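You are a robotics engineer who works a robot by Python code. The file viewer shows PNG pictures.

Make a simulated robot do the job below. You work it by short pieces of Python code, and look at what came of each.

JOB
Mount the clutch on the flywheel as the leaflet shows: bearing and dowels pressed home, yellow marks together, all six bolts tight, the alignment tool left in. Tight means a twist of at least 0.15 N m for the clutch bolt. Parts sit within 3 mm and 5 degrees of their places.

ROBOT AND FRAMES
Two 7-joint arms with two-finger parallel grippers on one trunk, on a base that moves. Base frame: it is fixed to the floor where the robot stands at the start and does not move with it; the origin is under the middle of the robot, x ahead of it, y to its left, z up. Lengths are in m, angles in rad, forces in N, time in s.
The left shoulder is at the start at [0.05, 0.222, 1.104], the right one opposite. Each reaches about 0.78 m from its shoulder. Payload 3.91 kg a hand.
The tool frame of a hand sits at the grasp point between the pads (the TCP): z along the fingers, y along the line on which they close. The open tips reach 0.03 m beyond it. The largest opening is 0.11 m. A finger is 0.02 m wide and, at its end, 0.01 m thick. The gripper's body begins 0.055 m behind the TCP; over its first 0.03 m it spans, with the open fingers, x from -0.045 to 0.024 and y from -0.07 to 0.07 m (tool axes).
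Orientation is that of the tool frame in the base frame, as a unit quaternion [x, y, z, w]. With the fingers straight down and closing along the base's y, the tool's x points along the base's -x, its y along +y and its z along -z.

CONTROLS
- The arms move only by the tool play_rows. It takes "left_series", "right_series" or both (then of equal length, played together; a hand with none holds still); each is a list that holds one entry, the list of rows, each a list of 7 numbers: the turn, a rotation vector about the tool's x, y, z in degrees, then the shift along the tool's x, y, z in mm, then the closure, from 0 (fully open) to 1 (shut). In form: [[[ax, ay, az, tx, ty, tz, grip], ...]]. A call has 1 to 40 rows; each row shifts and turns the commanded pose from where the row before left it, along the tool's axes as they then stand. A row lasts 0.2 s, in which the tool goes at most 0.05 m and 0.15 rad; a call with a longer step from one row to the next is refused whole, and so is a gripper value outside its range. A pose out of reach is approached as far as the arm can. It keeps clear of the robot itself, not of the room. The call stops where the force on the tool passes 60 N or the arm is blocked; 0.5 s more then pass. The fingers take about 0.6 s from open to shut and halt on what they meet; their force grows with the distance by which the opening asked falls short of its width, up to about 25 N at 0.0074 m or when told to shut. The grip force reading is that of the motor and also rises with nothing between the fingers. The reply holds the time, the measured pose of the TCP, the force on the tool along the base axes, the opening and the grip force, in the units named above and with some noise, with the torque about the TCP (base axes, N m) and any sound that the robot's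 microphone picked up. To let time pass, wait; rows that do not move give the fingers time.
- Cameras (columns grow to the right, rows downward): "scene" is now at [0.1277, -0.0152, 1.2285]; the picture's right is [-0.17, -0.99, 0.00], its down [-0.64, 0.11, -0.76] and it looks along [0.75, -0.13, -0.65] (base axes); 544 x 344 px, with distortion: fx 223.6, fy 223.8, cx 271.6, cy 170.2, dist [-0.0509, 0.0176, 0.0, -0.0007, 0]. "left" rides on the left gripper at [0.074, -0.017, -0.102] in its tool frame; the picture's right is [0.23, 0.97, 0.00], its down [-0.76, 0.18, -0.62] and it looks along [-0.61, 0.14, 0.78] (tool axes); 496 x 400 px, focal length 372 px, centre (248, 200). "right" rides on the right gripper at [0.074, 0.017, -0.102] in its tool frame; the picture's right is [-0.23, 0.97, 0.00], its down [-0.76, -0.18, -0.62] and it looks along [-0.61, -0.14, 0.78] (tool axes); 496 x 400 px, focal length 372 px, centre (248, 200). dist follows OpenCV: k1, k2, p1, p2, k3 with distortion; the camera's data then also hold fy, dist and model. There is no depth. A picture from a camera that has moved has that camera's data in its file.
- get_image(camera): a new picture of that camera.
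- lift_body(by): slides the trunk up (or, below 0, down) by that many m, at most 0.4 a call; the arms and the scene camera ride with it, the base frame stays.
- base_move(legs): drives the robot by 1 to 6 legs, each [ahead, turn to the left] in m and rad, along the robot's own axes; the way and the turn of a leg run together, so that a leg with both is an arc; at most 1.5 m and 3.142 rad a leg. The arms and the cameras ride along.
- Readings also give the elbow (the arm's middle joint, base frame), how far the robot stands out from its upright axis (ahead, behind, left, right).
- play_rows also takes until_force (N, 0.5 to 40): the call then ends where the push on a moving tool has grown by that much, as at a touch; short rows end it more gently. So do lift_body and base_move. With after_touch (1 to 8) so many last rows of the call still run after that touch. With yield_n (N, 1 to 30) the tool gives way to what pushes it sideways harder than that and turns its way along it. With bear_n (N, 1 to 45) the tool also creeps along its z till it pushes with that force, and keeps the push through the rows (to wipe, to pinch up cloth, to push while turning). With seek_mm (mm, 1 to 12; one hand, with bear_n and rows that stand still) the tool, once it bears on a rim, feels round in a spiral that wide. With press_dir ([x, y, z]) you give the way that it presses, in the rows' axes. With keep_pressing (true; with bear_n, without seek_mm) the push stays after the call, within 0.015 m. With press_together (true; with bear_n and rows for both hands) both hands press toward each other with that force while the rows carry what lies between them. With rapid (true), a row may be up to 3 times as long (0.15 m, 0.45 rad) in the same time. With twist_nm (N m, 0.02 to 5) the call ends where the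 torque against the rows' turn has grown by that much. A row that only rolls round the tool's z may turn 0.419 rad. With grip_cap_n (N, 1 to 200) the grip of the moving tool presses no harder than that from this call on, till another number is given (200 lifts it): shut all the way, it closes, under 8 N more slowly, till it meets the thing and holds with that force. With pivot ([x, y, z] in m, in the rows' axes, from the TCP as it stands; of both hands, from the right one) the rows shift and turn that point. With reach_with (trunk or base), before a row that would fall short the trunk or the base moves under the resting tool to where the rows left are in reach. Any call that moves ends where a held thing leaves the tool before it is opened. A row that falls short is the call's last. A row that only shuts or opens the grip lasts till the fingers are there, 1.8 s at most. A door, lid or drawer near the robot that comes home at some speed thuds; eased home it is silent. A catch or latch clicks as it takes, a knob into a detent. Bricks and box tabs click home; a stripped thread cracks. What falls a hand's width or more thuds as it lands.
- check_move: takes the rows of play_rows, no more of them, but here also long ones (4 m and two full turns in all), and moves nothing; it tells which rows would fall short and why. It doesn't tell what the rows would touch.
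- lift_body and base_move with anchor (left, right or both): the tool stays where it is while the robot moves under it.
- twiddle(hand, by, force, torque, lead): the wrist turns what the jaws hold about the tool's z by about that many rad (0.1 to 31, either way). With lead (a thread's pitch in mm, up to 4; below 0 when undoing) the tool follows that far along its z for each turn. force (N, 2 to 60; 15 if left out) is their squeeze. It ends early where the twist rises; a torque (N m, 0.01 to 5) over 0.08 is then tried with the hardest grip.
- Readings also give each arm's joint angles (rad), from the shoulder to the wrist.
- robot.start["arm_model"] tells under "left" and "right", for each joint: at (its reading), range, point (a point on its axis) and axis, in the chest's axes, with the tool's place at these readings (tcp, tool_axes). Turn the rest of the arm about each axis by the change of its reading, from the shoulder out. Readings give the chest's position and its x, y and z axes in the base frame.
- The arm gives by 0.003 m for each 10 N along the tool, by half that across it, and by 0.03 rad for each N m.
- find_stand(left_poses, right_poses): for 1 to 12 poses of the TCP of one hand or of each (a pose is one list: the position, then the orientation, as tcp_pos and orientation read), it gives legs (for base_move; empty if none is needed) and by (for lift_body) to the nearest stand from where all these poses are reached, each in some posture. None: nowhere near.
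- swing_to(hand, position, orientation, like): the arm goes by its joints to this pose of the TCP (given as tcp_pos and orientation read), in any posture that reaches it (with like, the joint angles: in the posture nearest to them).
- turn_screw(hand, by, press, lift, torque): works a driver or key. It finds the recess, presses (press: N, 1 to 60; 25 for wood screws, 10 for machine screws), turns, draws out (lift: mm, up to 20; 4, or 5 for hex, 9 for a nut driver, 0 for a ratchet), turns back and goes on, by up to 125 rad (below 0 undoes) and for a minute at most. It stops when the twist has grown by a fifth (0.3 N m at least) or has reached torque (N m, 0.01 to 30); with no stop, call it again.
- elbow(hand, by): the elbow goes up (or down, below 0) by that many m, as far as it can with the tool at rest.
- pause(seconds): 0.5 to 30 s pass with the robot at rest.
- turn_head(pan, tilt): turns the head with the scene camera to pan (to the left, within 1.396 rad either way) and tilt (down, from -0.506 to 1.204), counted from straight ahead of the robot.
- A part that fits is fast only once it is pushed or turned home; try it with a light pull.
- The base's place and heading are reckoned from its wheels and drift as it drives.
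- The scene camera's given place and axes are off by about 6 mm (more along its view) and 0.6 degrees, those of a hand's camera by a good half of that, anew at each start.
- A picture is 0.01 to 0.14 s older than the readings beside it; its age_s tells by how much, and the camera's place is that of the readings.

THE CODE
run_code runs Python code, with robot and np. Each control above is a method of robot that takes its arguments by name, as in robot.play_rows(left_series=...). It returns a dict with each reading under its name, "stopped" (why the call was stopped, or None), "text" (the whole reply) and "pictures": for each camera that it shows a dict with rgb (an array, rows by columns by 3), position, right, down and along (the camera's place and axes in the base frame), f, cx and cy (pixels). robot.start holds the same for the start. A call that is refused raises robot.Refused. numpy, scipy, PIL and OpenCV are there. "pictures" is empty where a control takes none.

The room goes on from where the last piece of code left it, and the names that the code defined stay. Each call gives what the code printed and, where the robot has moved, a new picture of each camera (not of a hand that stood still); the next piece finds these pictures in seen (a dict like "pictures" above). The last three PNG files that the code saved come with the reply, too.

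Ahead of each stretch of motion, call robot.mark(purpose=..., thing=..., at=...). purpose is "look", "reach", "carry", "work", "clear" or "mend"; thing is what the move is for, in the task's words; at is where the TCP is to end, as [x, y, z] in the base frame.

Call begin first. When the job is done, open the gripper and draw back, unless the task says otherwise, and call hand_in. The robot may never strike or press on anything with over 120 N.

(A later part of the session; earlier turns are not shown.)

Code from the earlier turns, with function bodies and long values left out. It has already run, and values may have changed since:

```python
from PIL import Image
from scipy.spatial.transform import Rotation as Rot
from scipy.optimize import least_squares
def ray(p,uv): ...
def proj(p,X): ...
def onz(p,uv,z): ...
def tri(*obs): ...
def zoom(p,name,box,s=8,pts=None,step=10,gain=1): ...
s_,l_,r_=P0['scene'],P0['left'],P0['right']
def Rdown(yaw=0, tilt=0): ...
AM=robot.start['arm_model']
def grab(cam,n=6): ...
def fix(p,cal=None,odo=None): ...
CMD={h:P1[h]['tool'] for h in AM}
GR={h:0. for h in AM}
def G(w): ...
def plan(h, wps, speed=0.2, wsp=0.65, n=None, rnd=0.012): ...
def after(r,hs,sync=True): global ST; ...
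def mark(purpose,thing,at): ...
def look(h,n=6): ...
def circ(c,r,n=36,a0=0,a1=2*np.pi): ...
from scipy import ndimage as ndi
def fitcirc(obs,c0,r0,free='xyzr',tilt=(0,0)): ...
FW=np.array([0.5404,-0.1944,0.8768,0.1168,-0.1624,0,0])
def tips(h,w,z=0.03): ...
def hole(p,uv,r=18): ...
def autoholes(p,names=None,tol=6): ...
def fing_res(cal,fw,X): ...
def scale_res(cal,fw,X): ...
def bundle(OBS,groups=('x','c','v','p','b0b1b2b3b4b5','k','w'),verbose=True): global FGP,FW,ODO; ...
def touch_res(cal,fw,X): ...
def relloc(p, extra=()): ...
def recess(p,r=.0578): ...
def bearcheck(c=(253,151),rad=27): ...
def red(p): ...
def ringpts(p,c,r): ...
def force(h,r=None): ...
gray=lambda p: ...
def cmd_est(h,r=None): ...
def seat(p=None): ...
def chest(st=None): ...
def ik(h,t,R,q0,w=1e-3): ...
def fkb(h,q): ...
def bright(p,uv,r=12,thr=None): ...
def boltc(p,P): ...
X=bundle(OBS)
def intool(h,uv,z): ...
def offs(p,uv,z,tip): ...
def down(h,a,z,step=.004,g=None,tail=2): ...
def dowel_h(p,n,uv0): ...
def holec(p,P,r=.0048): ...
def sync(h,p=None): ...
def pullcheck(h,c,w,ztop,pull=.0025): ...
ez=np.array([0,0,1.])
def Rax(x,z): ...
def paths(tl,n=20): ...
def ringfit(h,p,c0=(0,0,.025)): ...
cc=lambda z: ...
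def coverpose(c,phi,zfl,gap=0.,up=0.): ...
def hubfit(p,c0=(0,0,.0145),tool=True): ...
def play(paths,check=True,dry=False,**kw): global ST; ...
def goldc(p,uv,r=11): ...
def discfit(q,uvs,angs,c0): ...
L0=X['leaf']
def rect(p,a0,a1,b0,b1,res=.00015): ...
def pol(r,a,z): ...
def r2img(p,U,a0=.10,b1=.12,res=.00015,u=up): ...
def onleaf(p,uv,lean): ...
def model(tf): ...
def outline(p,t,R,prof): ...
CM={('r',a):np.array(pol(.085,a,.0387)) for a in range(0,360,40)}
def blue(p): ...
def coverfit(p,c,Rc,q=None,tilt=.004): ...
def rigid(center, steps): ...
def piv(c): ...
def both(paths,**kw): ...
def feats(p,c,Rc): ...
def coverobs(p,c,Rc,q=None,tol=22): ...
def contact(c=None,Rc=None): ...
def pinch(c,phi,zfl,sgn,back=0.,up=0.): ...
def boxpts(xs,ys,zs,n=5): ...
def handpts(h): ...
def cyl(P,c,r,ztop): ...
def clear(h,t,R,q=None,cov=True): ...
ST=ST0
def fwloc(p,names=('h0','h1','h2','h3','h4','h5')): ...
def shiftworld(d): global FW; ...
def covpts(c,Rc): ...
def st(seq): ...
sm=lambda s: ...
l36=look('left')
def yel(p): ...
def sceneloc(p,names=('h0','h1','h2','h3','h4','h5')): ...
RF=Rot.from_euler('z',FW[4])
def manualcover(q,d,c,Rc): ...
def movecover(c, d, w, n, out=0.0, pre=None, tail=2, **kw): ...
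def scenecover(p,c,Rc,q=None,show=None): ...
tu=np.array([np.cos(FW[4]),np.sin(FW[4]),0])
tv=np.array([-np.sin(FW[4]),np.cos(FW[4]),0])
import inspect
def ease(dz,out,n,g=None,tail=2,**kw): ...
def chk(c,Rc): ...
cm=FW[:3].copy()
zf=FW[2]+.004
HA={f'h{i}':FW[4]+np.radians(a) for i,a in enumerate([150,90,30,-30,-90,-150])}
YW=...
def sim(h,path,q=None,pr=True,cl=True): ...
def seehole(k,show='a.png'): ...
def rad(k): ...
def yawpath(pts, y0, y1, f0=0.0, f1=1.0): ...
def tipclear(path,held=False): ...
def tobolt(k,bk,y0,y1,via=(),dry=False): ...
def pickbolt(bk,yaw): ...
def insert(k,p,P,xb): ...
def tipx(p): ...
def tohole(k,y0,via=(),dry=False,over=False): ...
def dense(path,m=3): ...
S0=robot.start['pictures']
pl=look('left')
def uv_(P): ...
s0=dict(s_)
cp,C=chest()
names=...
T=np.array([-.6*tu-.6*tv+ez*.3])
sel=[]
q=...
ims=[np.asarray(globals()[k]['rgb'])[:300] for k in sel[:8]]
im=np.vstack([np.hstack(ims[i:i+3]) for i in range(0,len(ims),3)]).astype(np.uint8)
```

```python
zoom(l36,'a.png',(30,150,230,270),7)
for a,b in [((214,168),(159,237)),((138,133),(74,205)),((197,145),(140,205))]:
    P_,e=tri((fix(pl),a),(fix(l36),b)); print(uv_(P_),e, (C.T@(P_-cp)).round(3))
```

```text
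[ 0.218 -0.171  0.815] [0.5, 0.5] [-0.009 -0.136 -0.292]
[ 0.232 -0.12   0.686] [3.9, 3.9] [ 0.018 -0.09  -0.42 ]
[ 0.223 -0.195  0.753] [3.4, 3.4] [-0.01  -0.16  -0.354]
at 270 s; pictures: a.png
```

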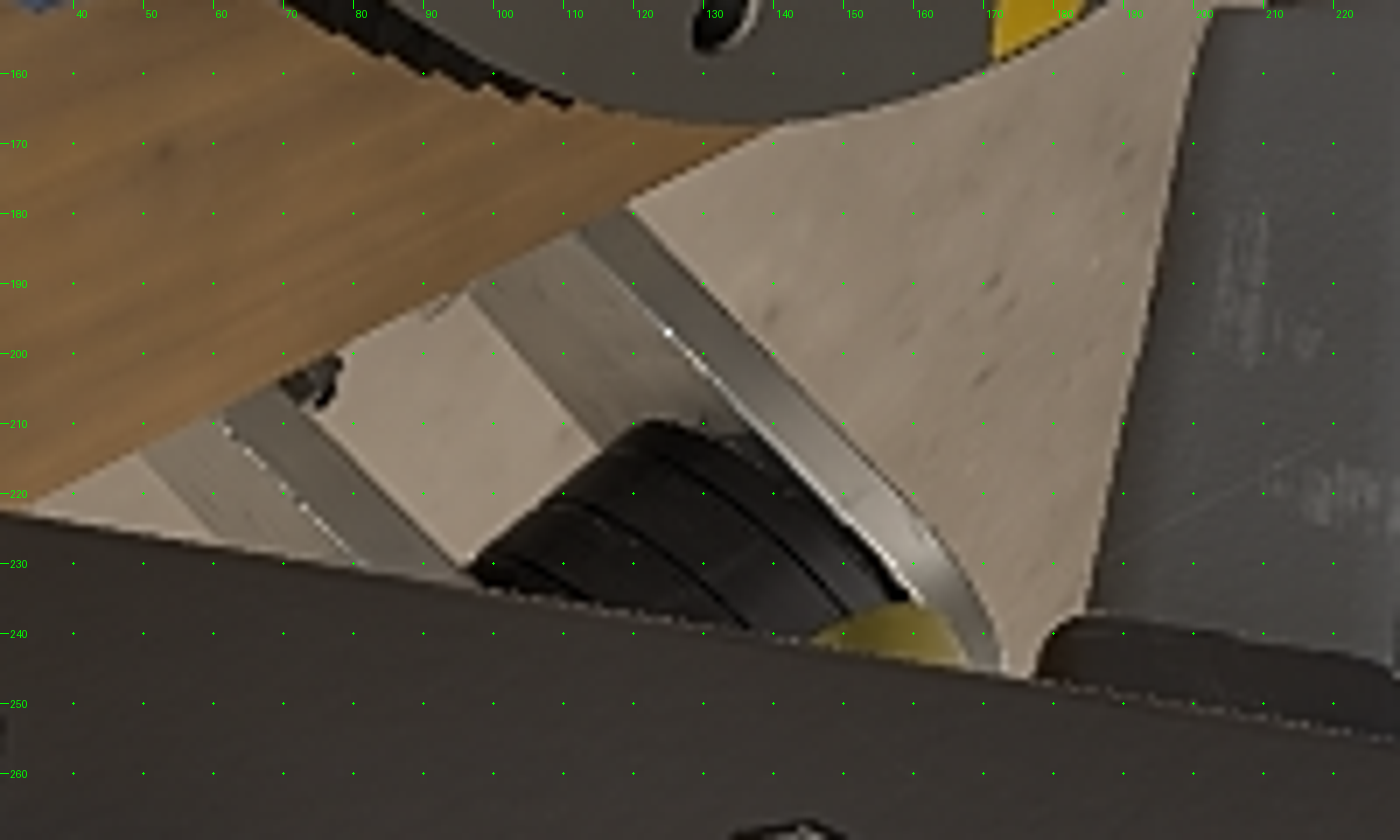

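```python
def drive(x,legs,n=12):
    o=[np.array(x,float)]
    for d,a in legs:
        for i in range(n):
            x=o[-1].copy(); x[0]+=d/n*np.cos(x[2]+a/n/2); x[1]+=d/n*np.sin(x[2]+a/n/2); x[2]+=a/n; o.append(x)
    return np.array(o)
x0=np.array(ST['robot x, y, heading']); print(x0)
goal=np.r_[(.188*tu-.20*tv)[:2],FW[4]+.2]
def legs_(v): return [[v[0],.55],[0.03,v[1]],[v[2],goal[2]-x0[2]-.55-v[1]]]
s=least_squares(lambda v:np.r_[drive(x0,legs_(v))[-1,:2]-goal[:2],(v[1]+1.15)*.01],[-.3,-1.1,.22]); LEGS=np.round(legs_(s.x),3).tolist(); print(LEGS)
D=drive(x0,LEGS,4)
def w_(x,l): return np.r_[x[:2]+Rot.from_euler('z',x[2]).apply([l[0],l[1],0])[:2],l[2]]
LR=(.34,-.27,1.04); LL=(.37,.19,1.07)
for x in D: print(uv_(np.r_[x[:2],0])[:2],round(x[2]-FW[4],2),'R',uv_(w_(x,LR)),'L',uv_(w_(x,LL)))
t,R=CMD['right']
pr_=[(t+ez*.004,R,1.)]+plan('right',[(t+ez*.04-tu*.002,None,None),(w_(x0,LR),Rdown(-2.1),None)],speed=.2,wsp=.68,rnd=.009)
pl_=plan('left',[(w_(x0,LL),None,None)],n=len(pr_))
print(np.array([x[0] for x in pr_[:5]])); sim('right',pr_); sim('left',pl_); play({'right':pr_,'left':pl_},dry=True)
```

```text
[ 0.1843 -0.0691  0.108 ]
[[-0.301, 0.55], [0.03, -1.15], [0.225, 0.531]]
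[ 0.193 -0.039] 0.27 R [ 0.593 -0.209  1.04 ] L [0.499 0.243 1.07 ]
[ 0.122 -0.064] 0.41 R [ 0.541 -0.177  1.04 ] L [0.387 0.257 1.07 ]
[ 0.055 -0.098] 0.54 R [ 0.486 -0.153  1.04 ] L [0.273 0.256 1.07 ]
[-0.006 -0.141] 0.68 R [ 0.428 -0.137  1.04 ] L [0.161 0.239 1.07 ]
[-0.062 -0.193] 0.82 R [ 0.368 -0.129  1.04 ] L [0.052 0.207 1.07 ]
[-0.056 -0.188] 0.53 R [ 0.374 -0.248  1.04 ] L [0.167 0.163 1.07 ]
[-0.049 -0.185] 0.24 R [ 0.346 -0.365  1.04 ] L [0.264 0.089 1.07 ]
[-0.041 -0.184] -0.04 R [ 0.287 -0.469  1.04 ] L [ 0.337 -0.011  1.07 ]
[-0.034 -0.186] -0.33 R [ 0.2   -0.552  1.04 ] L [ 0.378 -0.126  1.07 ]
[ 0.02 -0.2 ] -0.2 R [ 0.301 -0.532  1.04 ] L [ 0.421 -0.087  1.07 ]
[ 0.076 -0.208] -0.07 R [ 0.398 -0.5    1.04 ] L [ 0.458 -0.042  1.07 ]
[ 0.132 -0.208] 0.07 R [ 0.49  -0.454  1.04 ] L [0.489 0.007 1.07 ]
[ 0.188 -0.2  ] 0.2 R [ 0.575 -0.397  1.04 ] L [0.513 0.059 1.07 ]
[[ 0.6099 -0.6109  0.872 ]
 [ 0.609  -0.6108  0.885 ]
 [ 0.606  -0.6     0.9123]
 [ 0.6011 -0.5735  0.9238]
 [ 0.5963 -0.5469  0.9351]]
right 15 q [ 1.82  1.18 -1.39  2.12 -1.27  1.86  0.06] err 0.0000 {'table': 0.107, 'fly': 0.165, 'tool': 0.127, 'leaf': 0.08, 'cover': 0.147, 'arm-tool': 0.224}
left 15 q [ 1.8   1.17 -1.64  1.78 -0.48  1.41  0.33] err 0.0000 {'table': 0.167, 'fly': 0.269, 'tool': 0.318, 'leaf': 1.0, 'cover': 0.267, 'arm-tool': 0.421}
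CHECK 15 every row is in reach
at 270 s; pictures: scene
```

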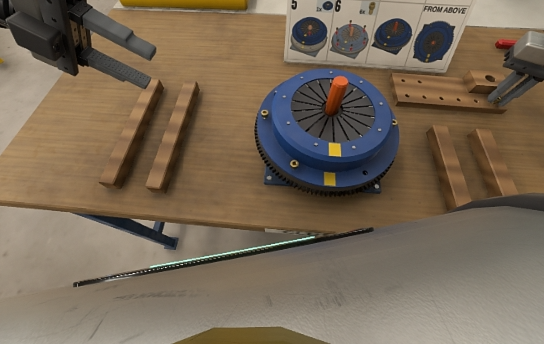

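```python
mark('carry','clutch bolt',pr_[-1][0])
r=play({'right':pr_,'left':pl_})
sA=grab('scene'); cA,RcA=scenecover(sA,FW[:3]+[0,0,.004],RF)
mark('carry','clutch bolt',w_(goal,LR))
r=after(robot.base_move(legs=LEGS),['right','left']); print(r['robot x, y, heading'],goal)
sB=grab('scene'); q=fix(sB)
zoom(sB,'a.png',(120,20,400,220),6,proj(q,np.r_[[FW[:3]+[0,0,.004]+RF.apply(v) for v in CM.values()],[X['pl'],X['pr']]]))
```

```text
t 273.2 stopped: None ["left joints allow a turn about the tool's z of: [3.491, -2.967]", "right joints allow a turn about the tool's z of: [2.967, -2.967]"] chest z 1.1064
  right pos [ 0.553  -0.2996  1.0389] cmd [ 0.5514 -0.3009  1.04  ] yaw -2.095 z [-0.0033 -0.0045 -1.    ] 
    F [0.1, 0.1, 0.3] T [0.0, -0.01, 0.01] w 0.0123 gf 24.8 q [1.794, 1.173, -1.375, 2.114, -1.278, 1.871, 0.056] fk-tcp [ 0.0003 -0.0003 -0.0007]
  left pos [0.5306 0.1605 1.0691] cmd [0.5317 0.1597 1.07  ] yaw 3.075 z [-0.1962 -0.8258 -0.5288] 
    F [0.1, 1.0, 0.2] T [-0.01, 0.0, 0.0] w 0.0451 gf 0.0 q [1.78, 1.176, -1.623, 1.784, -0.485, 1.408, 0.337] fk-tcp [0.0002 0.     0.0005]
cover [ 0.5411 -0.1948  0.8823] rel [ 0.0005 -0.0008  0.0035] rot [-0.0009 -0.006   0.0007] 13 rms 0.37
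  dowel holes - dowels [array([ 0.0006, -0.0008, -0.0002]), array([ 0.0004, -0.0008, -0.0002])]
t 280.1 stopped: None [] chest z 1.1061
  right pos [ 0.4985 -0.4931  1.0378] cmd [ 0.4985 -0.4931  1.0378] yaw -2.186 z [ 0.0004 -0.0024 -1.    ] 
    F [-0.4, -0.2, -0.1] T [-0.01, 0.02, 0.01] w 0.0123 gf 24.7 q [1.791, 1.178, -1.37, 2.122, -1.279, 1.868, 0.058] fk-tcp [-0.0013  0.0005  0.0004]
  left pos [ 0.5188 -0.0317  1.0693] cmd [ 0.5188 -0.0317  1.0693] yaw 2.984 z [-0.2707 -0.8047 -0.5283] 
    F [0.9, -0.4, 0.3] T [0.02, 0.0, 0.02] w 0.0451 gf 0.1 q [1.778, 1.176, -1.62, 1.782, -0.485, 1.41, 0.337] fk-tcp [-0.0005 -0.0008 -0.0001]
[0.1505, -0.2292, 0.02] [ 0.1535 -0.2275  0.039 ]
at 280 s; pictures: scene, right, left, a.png
```

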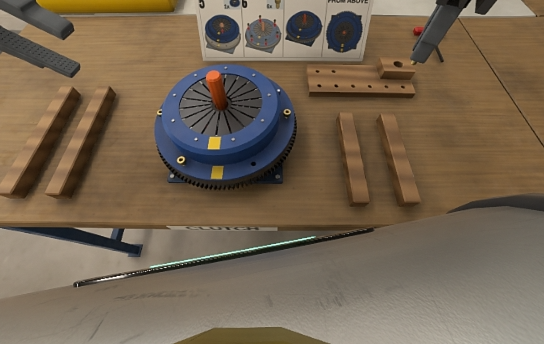

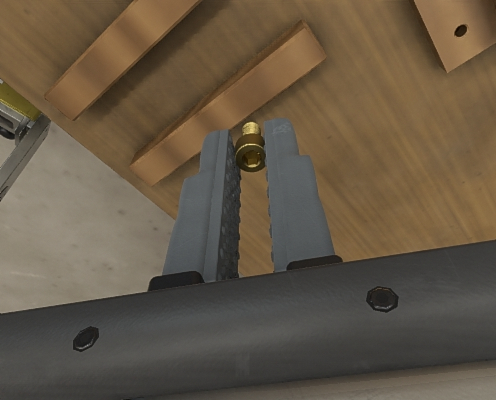

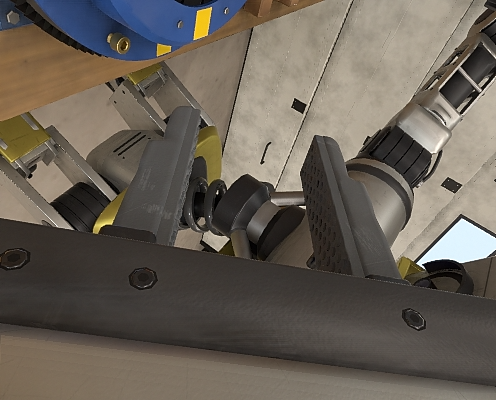

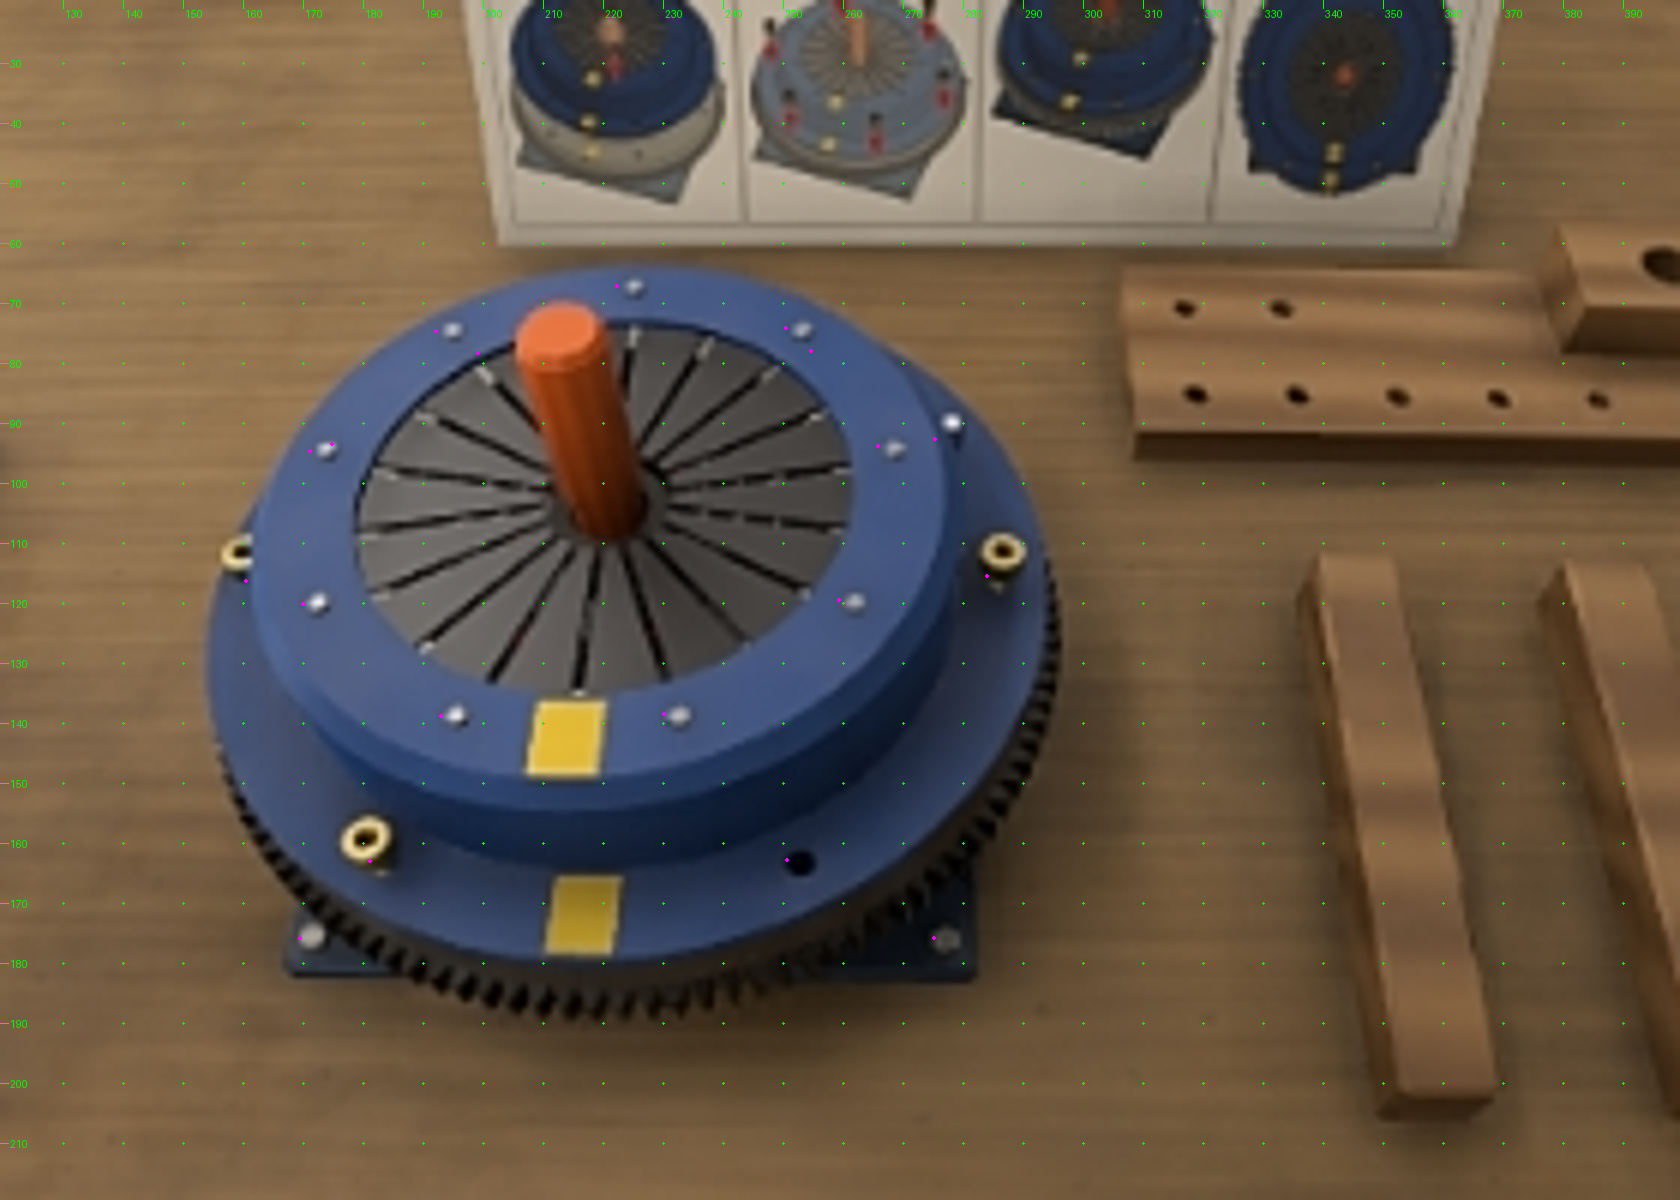

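```python
def sceneplanar(p,d0=(0,0,0)):
    q=fix(p); a=np.asarray(p['rgb'],float); d=np.array(d0,float); c=FW[:3]+[0,0,.004]; lab_y,_=ndi.label(yel(p)>.45)
    W=lambda d,P: c+[d[0],d[1],0]+Rot.from_euler('z',FW[4]+d[2]).apply(P)
    for it in range(3):
        P=[];U=[]
        for k,v in CM.items():
            if k[0]!='r': continue
            uv=proj(q,W(d,v)); u,w_=int(round(uv[0])),int(round(uv[1])); rx,ry=3,2
            w=a[w_-ry:w_+ry+1,u-rx:u+rx+1,0]; bg=np.percentile(w,35); Wt=np.clip((w-bg)/(w.max()-bg+1e-6)-.3,0,.4)
            if Wt.sum()==0 or w.max()-bg<25: continue
            m=ndi.center_of_mass(Wt); P.append(v); U.append([m[1]+u-rx,m[0]+w_-ry])
        for v in (pol(.0857,180,.0385),pol(.118,180,.0005)):
            uv=proj(q,W(d,v)); l=lab_y[int(uv[1]),int(uv[0])]
            if l and (lab_y==l).sum()<400: m=ndi.center_of_mass(lab_y==l); P.append(v); U.append(m[::-1])
        s=least_squares(lambda v:(proj(q,W(v,np.array(P)))-np.array(U)).ravel(),d,x_scale=.001,loss='soft_l1',f_scale=.3); d=s.x
    print('shift',d,len(P),s.fun.std().round(2)); return d
dA=sceneplanar(sA); dB=sceneplanar(sB,(-.0007,-.004,0))
fA=shiftworld(dB); FWA=FW.copy()
def upd():
    global RF,cm,HA
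    RF=Rot.from_euler('z',FW[4]); cm=FW[:3].copy(); HA={f'h{i}':FW[4]+np.radians(a) for i,a in enumerate([150,90,30,-30,-90,-150])}
upd()
h='right'; CMD[h]=look(h,10)['tool']; CMD['left']=look('left',10)['tool']
YW['h5']=HA['h5']; top=X['h5']+[0,0,.004+.045+.022]
path=plan(h,[(top+rad('h5')*.004+ez*.025,Rdown(YW['h5']+.03),None),(top,Rdown(YW['h5']),None)],speed=.19)
print(tipclear(dense(path),True)); sim(h,path)
mark('carry','clutch bolt',top); r=play({h:path})
p=look(h,10); cc,Rcc=coverfit(p,FW[:3]+[0,0,.004],RF); xb=tipx(p); q=fix(p)
zoom(p,'a.png',(190,70,320,190),8,proj(q,circ(X['h5']+[0,0,.004],.0044,20)),gain=1.4); print(p['tool'][0]-CMD[h][0],(CMD[h][1].inv()*p['tool'][1]).as_rotvec())
```

```text
shift [-0.0004 -0.0005 -0.0003] 11 0.13
shift [-0.0008 -0.0045 -0.0079] 11 0.15
0.0047
right 10 q [ 1.73  0.33 -1.59  2.16 -1.42  1.52  1.49] err 0.0000 {'table': 0.185, 'fly': 0.126, 'tool': 0.057, 'leaf': 0.276, 'cover': 0.082, 'arm-tool': 0.147}
t 282.5 stopped: None ["right joints allow a turn about the tool's z of: [1.571, -4.363]"] chest z 1.1061
  right pos [ 0.4308 -0.2385  0.9487] cmd [ 0.4301 -0.2391  0.9498] yaw -2.787 z [ 0.0009 -0.0013 -1.    ] 
    F [-0.6, -0.3, 0.2] T [-0.03, 0.02, 0.0] w 0.0123 gf 24.6 q [1.735, 0.323, -1.59, 2.159, -1.422, 1.513, 1.494] fk-tcp [-0.0003  0.0006  0.0006]
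right [('r', 200), ('h', 210)] d [ 0.0024 -0.0053  0.0049 -0.0002  0.0004 -0.0581] max res 0.5
tip edge 121.57 [ -9. -12. -13.  -2.  -1.  17.  67.  87. 103. 110. 112. 113. 113. 112. 115.]
[ 0.0012  0.0004 -0.001 ] [-0.0021  0.0004 -0.0005]
at 283 s; pictures: scene, right, a.png
```

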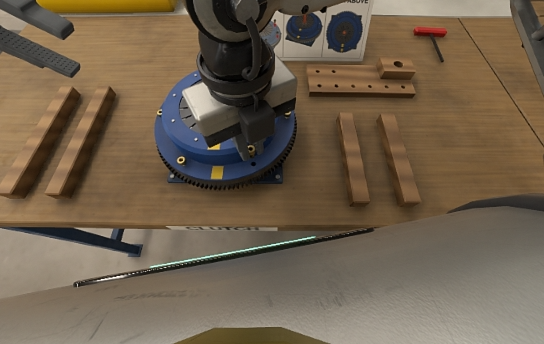

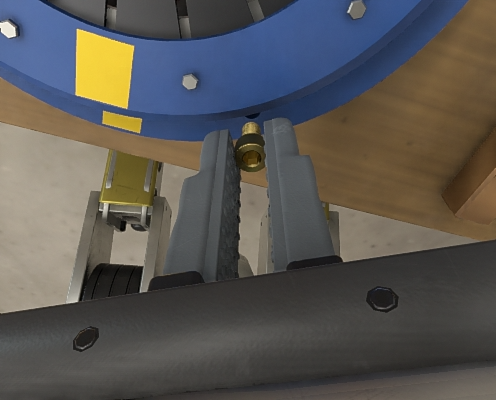

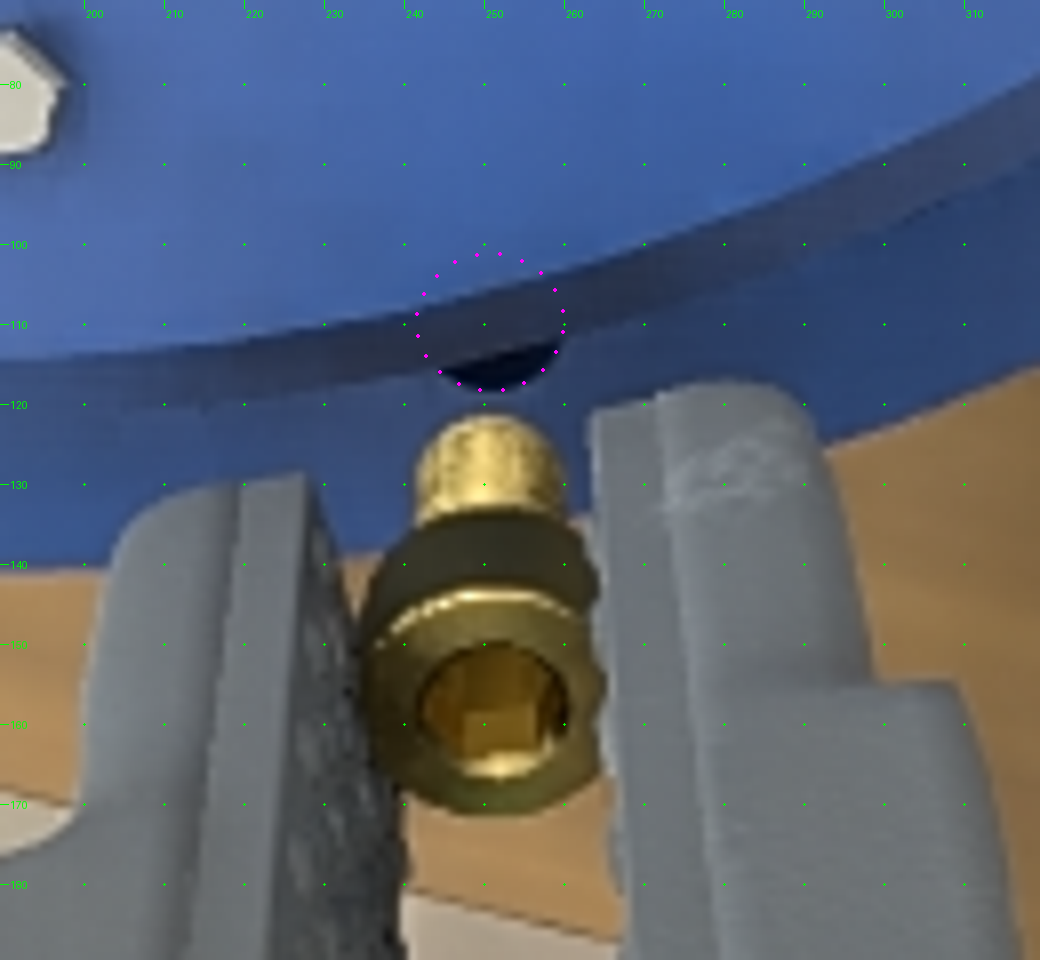

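```python
top=insert('h5',p,X['h5']+[0,0,.004],xb)
sC=grab('scene',16)
zoom(sA,'a.png',(484,28,544,88),18,step=5); zoom(sC,'b.png',(402,15,462,75),18,step=5)
```

```text
t 285.0 stopped: stopped in row 9 (right hand): the force on the tool changed by as much as was asked; the commanded pose now lies on the row's line, as far along as the tool got ["right joints allow a turn about the tool's z of: [1.92, -4.363]", "stopped in row 9 (right hand): the force on the tool changed by as much as was asked; the commanded pose now lies on the row's line, as far along as the tool got"] chest z 1.1061
  right pos [ 0.4296 -0.2388  0.9176] cmd [ 0.4298 -0.2392  0.9177] yaw -2.786 z [ 0.0015 -0.0014 -1.    ] 
    F [-0.1, 0.1, -0.1] T [0.06, -0.01, -0.02] w 0.0123 gf 24.5 q [1.677, 0.318, -1.658, 2.171, -1.518, 1.471, 1.508] fk-tcp [ 0.      0.0004 -0.0013]
head top over flange 0.0137
at 285 s; pictures: scene, right, a.png, b.png
```

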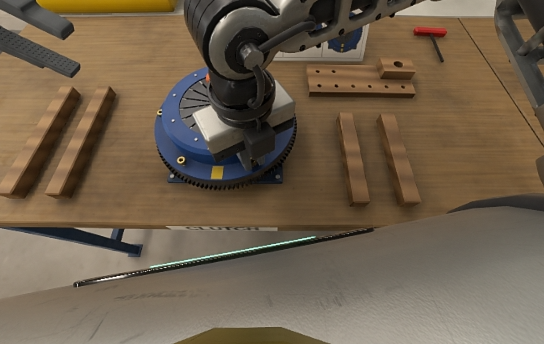

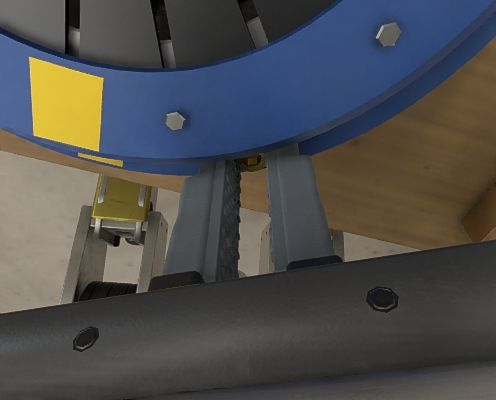

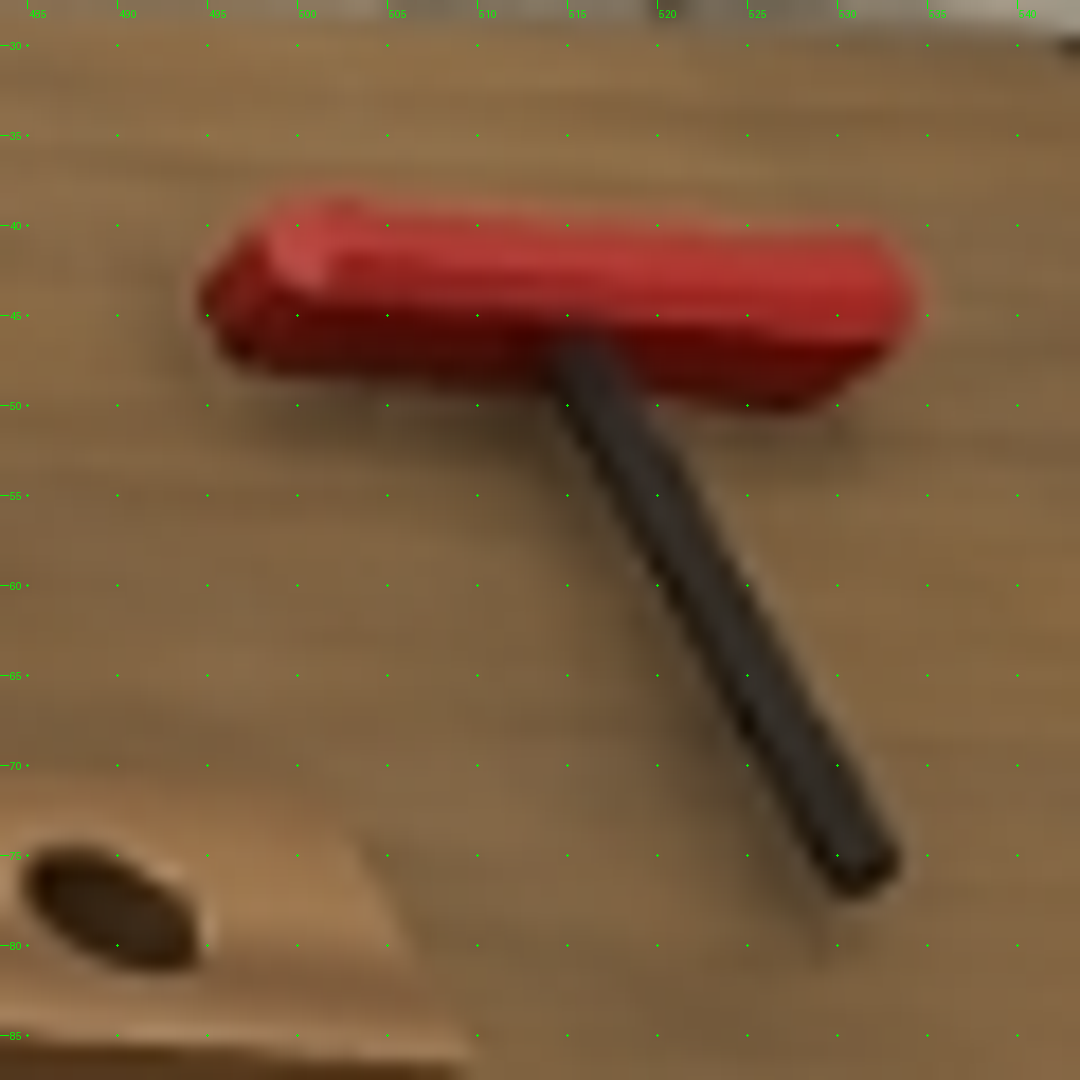

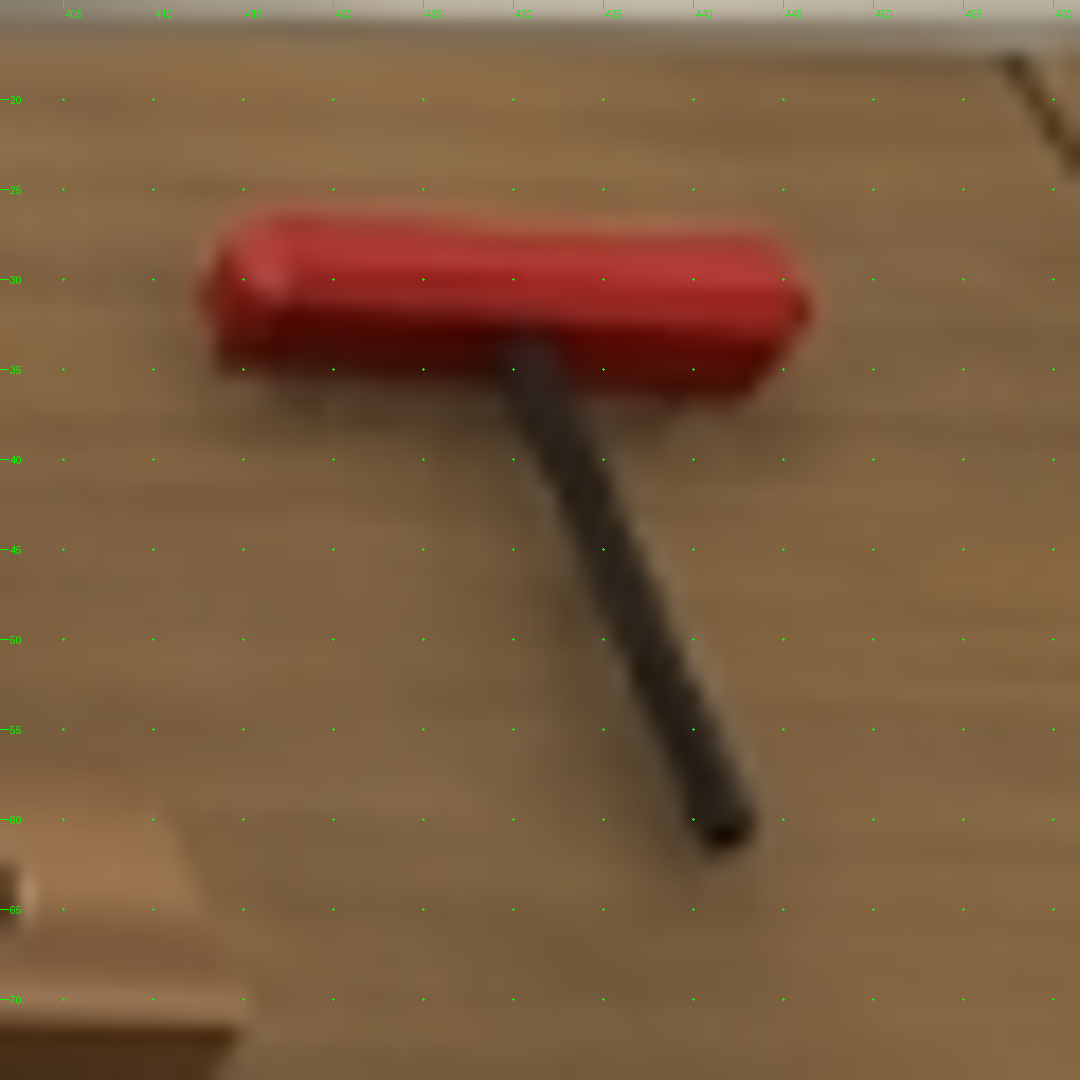

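```python
tu=RF.apply([1,0,0]); tv=RF.apply([0,1,0]); L0=fA(L0)
qA=fix(sA); Q=Rot.from_euler('z',dB[2]); qA=dict(qA,position=fA(qA['position']),right=Q.apply(qA['right']),down=Q.apply(qA['down']),along=Q.apply(qA['along'])); qC=fix(sC)
for nm,a,b,z in [('tip',(531.2,75.9),(441.8,60.6),.8222),('root',(515.6,47),(430.6,34.2),.8285),('L',(496.8,44),(413.8,31),.829),('R',(532,45.4),(445,32),.829)]:
    print(nm,tri((qA,a),(qC,b)),onz(qA,a,z),onz(qC,b,z))
Kt=onz(qC,(441.8,60.6),.8222); Kc=(onz(qC,(413.8,31),.829)+onz(qC,(445,32),.829))/2; print(np.linalg.norm(Kc-Kt),np.arctan2(*(Kc-Kt)[1::-1]))
cp,C=chest(); SH={h:fkb(h,np.array(ST[h+'_joint angles']))[2][1] for h in AM}; print(SH)
def keygrasp(Kc,Kt,pitch,s=.040,gap=.001,ztab=.819):
    S=(Kt-Kc)/np.linalg.norm(Kt-Kc); yaw=np.arctan2(S[1],S[0]); R=Rdown(yaw,-pitch); g=Kc+S*s
    ztip=ztab+gap+.01*np.sin(pitch); tip=g+R.apply([0,0,1])*(g[2]-ztip)/np.cos(pitch)
    return tip-R.apply([0,0,.0305]),R
for pt in (20,25,30,35):
    t,R=keygrasp(Kc,Kt,np.radians(pt)); print(pt,t,R.apply([0,0,1]),np.linalg.norm(t-R.apply([0,0,.19])-SH['right']))
```

```text
tip (array([ 0.689 , -0.7723,  0.827 ]), [0.2, 0.2]) [ 0.6944 -0.7813  0.8222] [ 0.6943 -0.7788  0.8222]
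root (array([ 0.803 , -0.801 ,  0.8267]), [0.6, 0.6]) [ 0.8016 -0.7986  0.8285] [ 0.7995 -0.7977  0.8285]
L (array([ 0.8184, -0.7534,  0.8294]), [0.5, 0.5]) [ 0.8181 -0.7532  0.829 ] [ 0.82   -0.7547  0.829 ]
R (array([ 0.8021, -0.8443,  0.8297]), [0.1, 0.1]) [ 0.8031 -0.8458  0.829 ] [ 0.8029 -0.8452  0.829 ]
0.11922453561415562 -0.17875880288439586
{'left': array([ 0.1965, -0.0054,  1.1061]), 'right': array([ 0.2044, -0.4497,  1.1061])}
20 [ 0.7631 -0.7912  0.8521] [ 0.3366 -0.0608 -0.9397] 0.5993891549167267
25 [ 0.7606 -0.7907  0.8519] [ 0.4159 -0.0751 -0.9063] 0.5841129456527175
30 [ 0.7581 -0.7903  0.8514] [ 0.492  -0.0889 -0.866 ] 0.5698206953271157
35 [ 0.7556 -0.7898  0.8507] [ 0.5644 -0.102  -0.8192] 0.556704512796945
at 285 s; pictures: none, as the robot has not moved
```

```python
PITCH=np.radians(32); tg,Rg=keygrasp(Kc,Kt,PITCH); zg=Rg.apply([0,0,1])
t,R=CMD['right']; g=G(.03); GR0=GR['right']; GR['right']=G(.024)
hov=tg+ez*.028-zg*.008
path=[(t,R,G(.021))]+plan('right',[(t+ez*.05+rad('h5')*.002,R,None),((.50,-.36,.985),Rdown(YW['h5']-.12,-.08),g),(hov+[-.045,.06,.05],Rg,None),(hov,Rg,None)],speed=.22,rnd=.01); GR['right']=GR0
print(tipclear(dense(path))); q1=sim('right',path); play({'right':path},dry=True); PATH1=path
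S=(Kt-Kc)/np.linalg.norm(Kt-Kc); Hh=np.cross(ez,S); Hh/=np.linalg.norm(Hh); N=np.cross(S,Hh); RK=Rot.from_matrix(np.array([Hh,N,S]).T); print(Hh,N,S)
def lin(a,Ra,b,Rb,n=10):
    w=(Ra.inv()*Rb).as_rotvec(); return [(np.array(a)+(np.array(b)-a)*s,Ra*Rot.from_rotvec(w*s),0) for s in np.linspace(0,1,n+1)[1:]]
q2=sim('right',lin(hov,Rg,tg,Rg,2),q1)
tl,Rl=CMD['left']; HO=np.array([.505,-.19,1.065]); KC=HO+Rl.apply([0,0,.005]); RKh=Rl
Rr=RKh*RK.inv()*Rg; tr=KC+(RKh*RK.inv()).apply(tg-Kc); print(tr,Rr.as_matrix().round(2),(Rg.inv()*Rr).magnitude())
q3=q2
for x in lin(tg+ez*.08,Rg,tr,Rr,8): q3=sim('right',[x],q3)
ql=sim('left',lin(tl,Rl,HO,Rl,4))
a,Ra=HO,Rl
for k in ['h4','h1','h5','h2','h0','h3']:
    b=X[k]+[0,0,.018+.123+.006]; Rb=Rdown(2.4); ql=sim('left',lin(a,Ra,b,Rb,8),ql); a,Ra=b,Rb
```

```text
0.0031
right 19 q [ 1.44  1.02 -1.58  0.79 -1.51  0.88 -0.05] err 0.0000 {'table': 0.088, 'fly': 0.094, 'tool': 0.025, 'leaf': -0.002, 'cover': 0.05, 'arm-tool': 0.121}
CHECK 19 every row is in reach
[-0.1778 -0.9841  0.    ] [-0.0561  0.0101  0.9984] [-0.9825  0.1775 -0.057 ]
right 2 q [ 1.36  0.97 -1.56  0.69 -1.46  0.82 -0.11] err 0.0000 {'table': 0.053, 'fly': 0.383, 'tool': 0.503, 'leaf': -0.023, 'cover': 0.39, 'arm-tool': 0.454}
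[ 0.487  -0.2507  1.0553] [[ 0.2   0.96  0.2 ]
 [ 0.45 -0.27  0.85]
 [ 0.87 -0.08 -0.49]] 1.52357326881141
right 1 q [ 1.52  1.23 -1.51  1.26 -1.57  0.97  0.05] err 0.0000 {'table': 0.141, 'fly': 0.343, 'tool': 0.45, 'leaf': 0.061, 'cover': 0.347, 'arm-tool': 0.486}
right 1 q [ 1.52  1.36 -1.5   1.57 -1.53  0.93  0.06] err 0.0000 {'table': 0.15, 'fly': 0.291, 'tool': 0.392, 'leaf': 0.098, 'cover': 0.293, 'arm-tool': 0.453}
right 1 q [ 1.53  1.43 -1.48  1.81 -1.48  0.89  0.04] err 0.0000 {'table': 0.159, 'fly': 0.248, 'tool': 0.335, 'leaf': 0.133, 'cover': 0.247, 'arm-tool': 0.414}
right 1 q [ 1.53  1.46 -1.47  2.   -1.43  0.84  0.02] err 0.0000 {'table': 0.168, 'fly': 0.213, 'tool': 0.279, 'leaf': 0.168, 'cover': 0.21, 'arm-tool': 0.377}
right 1 q [ 1.54  1.44 -1.45  2.16 -1.39  0.79  0.02] err 0.0000 {'table': 0.179, 'fly': 0.188, 'tool': 0.232, 'leaf': 0.204, 'cover': 0.179, 'arm-tool': 0.341}
right 1 q [ 1.55  1.37 -1.43  2.28 -1.39  0.73  0.04] err 0.0000 {'table': 0.19, 'fly': 0.174, 'tool': 0.199, 'leaf': 0.236, 'cover': 0.156, 'arm-tool': 0.304}
right 1 q [ 1.57  1.23 -1.42  2.37 -1.44  0.68  0.1 ] err 0.0000 {'table': 0.202, 'fly': 0.163, 'tool': 0.177, 'leaf': 0.266, 'cover': 0.138, 'arm-tool': 0.268}
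right 1 q [ 1.59  1.02 -1.41  2.4  -1.53  0.63  0.2 ] err 0.0000 {'table': 0.216, 'fly': 0.15, 'tool': 0.137, 'leaf': 0.298, 'cover': 0.119, 'arm-tool': 0.232}
left 4 q [ 1.79  0.84 -1.64  1.93 -0.55  0.98  0.58] err 0.0000 {'table': 0.21, 'fly': 0.149, 'tool': 0.089, 'leaf': 0.261, 'cover': 0.107, 'arm-tool': 0.195}
left 8 q [ 2.15 -0.06 -1.84  1.48 -0.96  1.37  0.63] err 0.0000 {'table': 0.217, 'fly': 0.153, 'tool': 0.08, 'leaf': 0.255, 'cover': 0.114, 'arm-tool': 0.186}
left 8 q [ 2.2   0.62 -1.99  1.84 -1.09  1.43  0.31] err 0.0000 {'table': 0.261, 'fly': 0.187, 'tool': 0.103, 'leaf': 0.255, 'cover': 0.158, 'arm-tool': 0.193}
left 8 q [ 2.29  0.2  -1.81  2.01 -0.93  1.24  0.86] err 0.0000 {'table': 0.261, 'fly': 0.189, 'tool': 0.104, 'leaf': 0.266, 'cover': 0.158, 'arm-tool': 0.197}
left 8 q [ 2.05  0.26 -1.96  1.3  -1.05  1.47  0.16] err 0.0000 {'table': 0.261, 'fly': 0.187, 'tool': 0.103, 'leaf': 0.167, 'cover': 0.158, 'arm-tool': 0.193}
left 8 q [ 2.32  0.6  -1.92  2.2  -1.01  1.33  0.66] err 0.0000 {'table': 0.261, 'fly': 0.187, 'tool': 0.103, 'leaf': 0.189, 'cover': 0.158, 'arm-tool': 0.197}
left 8 q [ 2.02 -0.06 -1.91  1.09 -1.    1.48  0.28] err 0.0000 {'table': 0.261, 'fly': 0.187, 'tool': 0.103, 'leaf': 0.167, 'cover': 0.158, 'arm-tool': 0.193}
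at 285 s; pictures: scene
```

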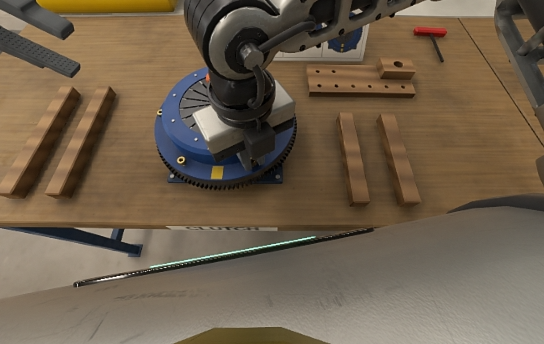

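```python
def clear(h,t,R,q=None,cov=True):
    P=t+R.apply(handpts(h)); n=np.cos(.52)*tu-np.sin(.52)*ez; near=P[(P@tv<L0@tv+.02)&(P@tv>L0@tv-.46)]
    o=dict(table=P[:,2].min()-.820,tool=cyl(P,FW,.013,.978),leaf=(-(near-L0)@n).min() if len(near) else 1,cover=min(cyl(P,cm,.13,zf+.015),cyl(P,cm,.104,zf+.04)))
    if q is not None:
        J=fkb(h,q)[2]; o['arm-tool']=cyl(np.linspace(J[3],J[5],20),FW,.013,.978)-.045
    return {k:round(float(v),3) for k,v in o.items()}
print(uv_(L0), uv_(onz(qC,(362,60),.82))); sim('right',PATH1)
mark('reach','hex key',PATH1[-1][0]); r=play({'right':PATH1})
rk=look('right',10); q=fix(rk); print(rk['tool'][0]-CMD['right'][0])
zoom(rk,'a.png',(110,0,390,270),4.5,proj(q,np.r_[np.linspace(Kc,Kt,13),[Kc+Hh*.045,Kc-Hh*.045]]),gain=1.3)
```

```text
[ 0.806 -0.012  0.822] [ 0.814 -0.433  0.82 ]
right 19 q [ 1.44  1.02 -1.58  0.79 -1.51  0.88 -0.05] err 0.0000 {'table': 0.088, 'tool': 0.025, 'leaf': 0.134, 'cover': 0.05, 'arm-tool': 0.121}
t 289.6 stopped: None ["right joints allow a turn about the tool's z of: [2.967, -2.967]"] chest z 1.1066
  right pos [ 0.7523 -0.7909  0.8858] cmd [ 0.7529 -0.7894  0.8859] yaw 2.962 z [ 0.5218 -0.095  -0.8477] 
    F [0.0, 0.7, 0.7] T [-0.01, -0.01, 0.0] w 0.0281 gf 0.1 q [1.433, 1.026, -1.562, 0.791, -1.518, 0.885, -0.049] fk-tcp [-0.0004  0.0013  0.0003]
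[-0.0004 -0.0018 -0.0001]
at 290 s; pictures: scene, right, a.png
```

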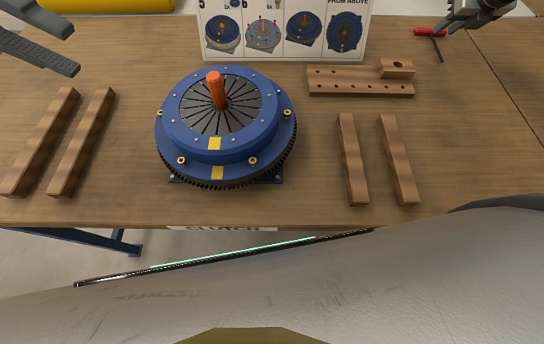

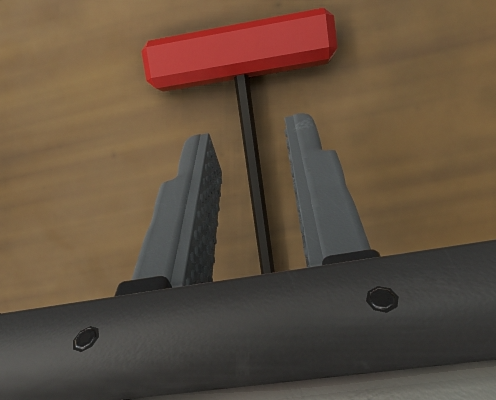

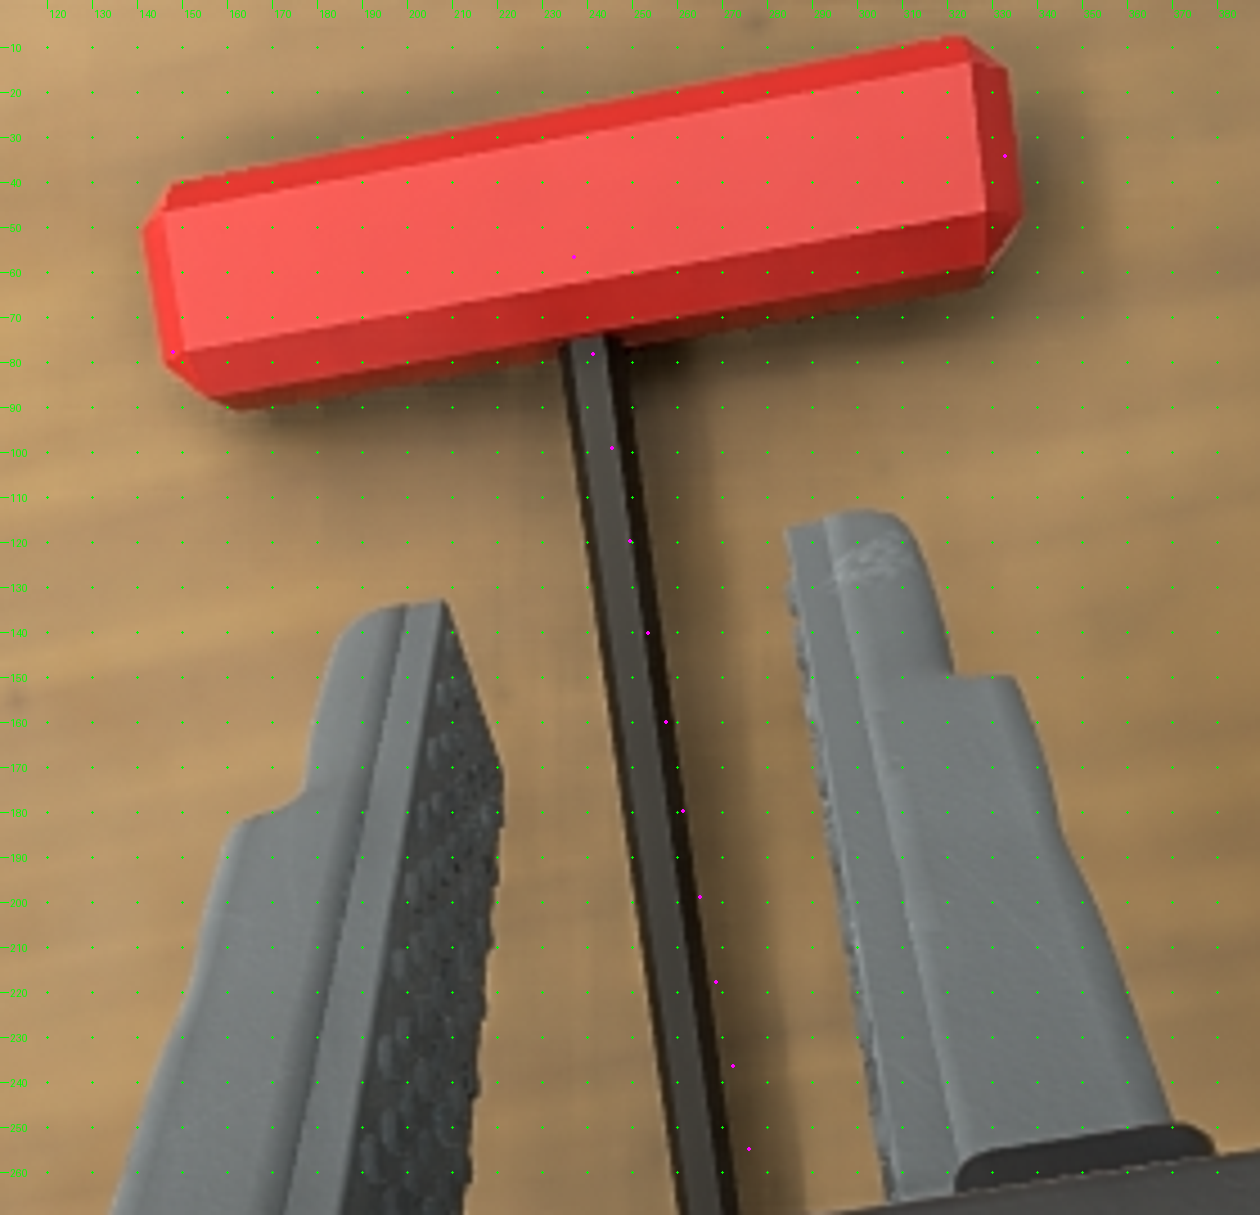

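```python
def onplane(q,uv,P0,n):
    o,d=ray(q,uv); return o+d*((P0-o)@n)/(d@n)
cs=[(145.7,46.2),(325.2,13.5),(328.5,46.3),(150.5,77.5)]
for T_ in (.016,.018,.02,.022):
    Pc=np.array([onplane(q,u,np.r_[Kc[:2],.819+T_],N) for u in cs]); print(T_,[round(float(np.linalg.norm(Pc[i]-Pc[i-1])),4) for i in range(4)],Pc.mean(0)-N*T_/2,np.arctan2(*(Pc[1]-Pc[0]+Pc[2]-Pc[3])[1::-1])-np.pi/2)
s1=onplane(q,(241.8,80),Kc,N); s2=onplane(q,(266.2,265),Kc,N); print(s1,s2,np.arctan2(*(s1-s2)[1::-1]))
print('width',np.linalg.norm(onplane(q,(243.3,150),Kc,N)-onplane(q,(257.6,148),Kc,N)))
print('ends',np.linalg.norm(onplane(q,(143.7,65),Kc+N*.006,N)-onplane(q,(335,31),Kc+N*.006,N)))
print(onplane(q,(240,74),Kc+N*.005,N),onplane(q,(231,27),Kc+N*.005,N))
sD=grab('scene',16); qD=fix(sD); t,R=rk['tool']
zoom(sD,'a.png',(405,5,475,75),15,proj(qD,np.r_[t+R.apply([[sx*.01,sy*.014,.0305] for sx in(1,-1) for sy in (1,-1)]),[s1,s2],Pc]),step=5)
```

```text
0.016 [0.0141, 0.083, 0.0138, 0.0834] [ 0.8148 -0.8009  0.8272] -3.3756949652713693
0.018 [0.014, 0.082, 0.0136, 0.0824] [ 0.8142 -0.801   0.8282] -3.375694965271369
0.02 [0.0138, 0.0811, 0.0135, 0.0815] [ 0.8137 -0.8011  0.8291] -3.375694965271369
0.022 [0.0137, 0.0802, 0.0133, 0.0805] [ 0.8131 -0.8012  0.8301] -3.3756949652713693
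[ 0.8008 -0.7981  0.8284] [ 0.7103 -0.7755  0.8231] -0.2439506540789644
width 0.007156738505076588
ends 0.0889835279093589
[ 0.8025 -0.7985  0.8335] [ 0.823  -0.8024  0.8347]
at 290 s; pictures: a.png
```

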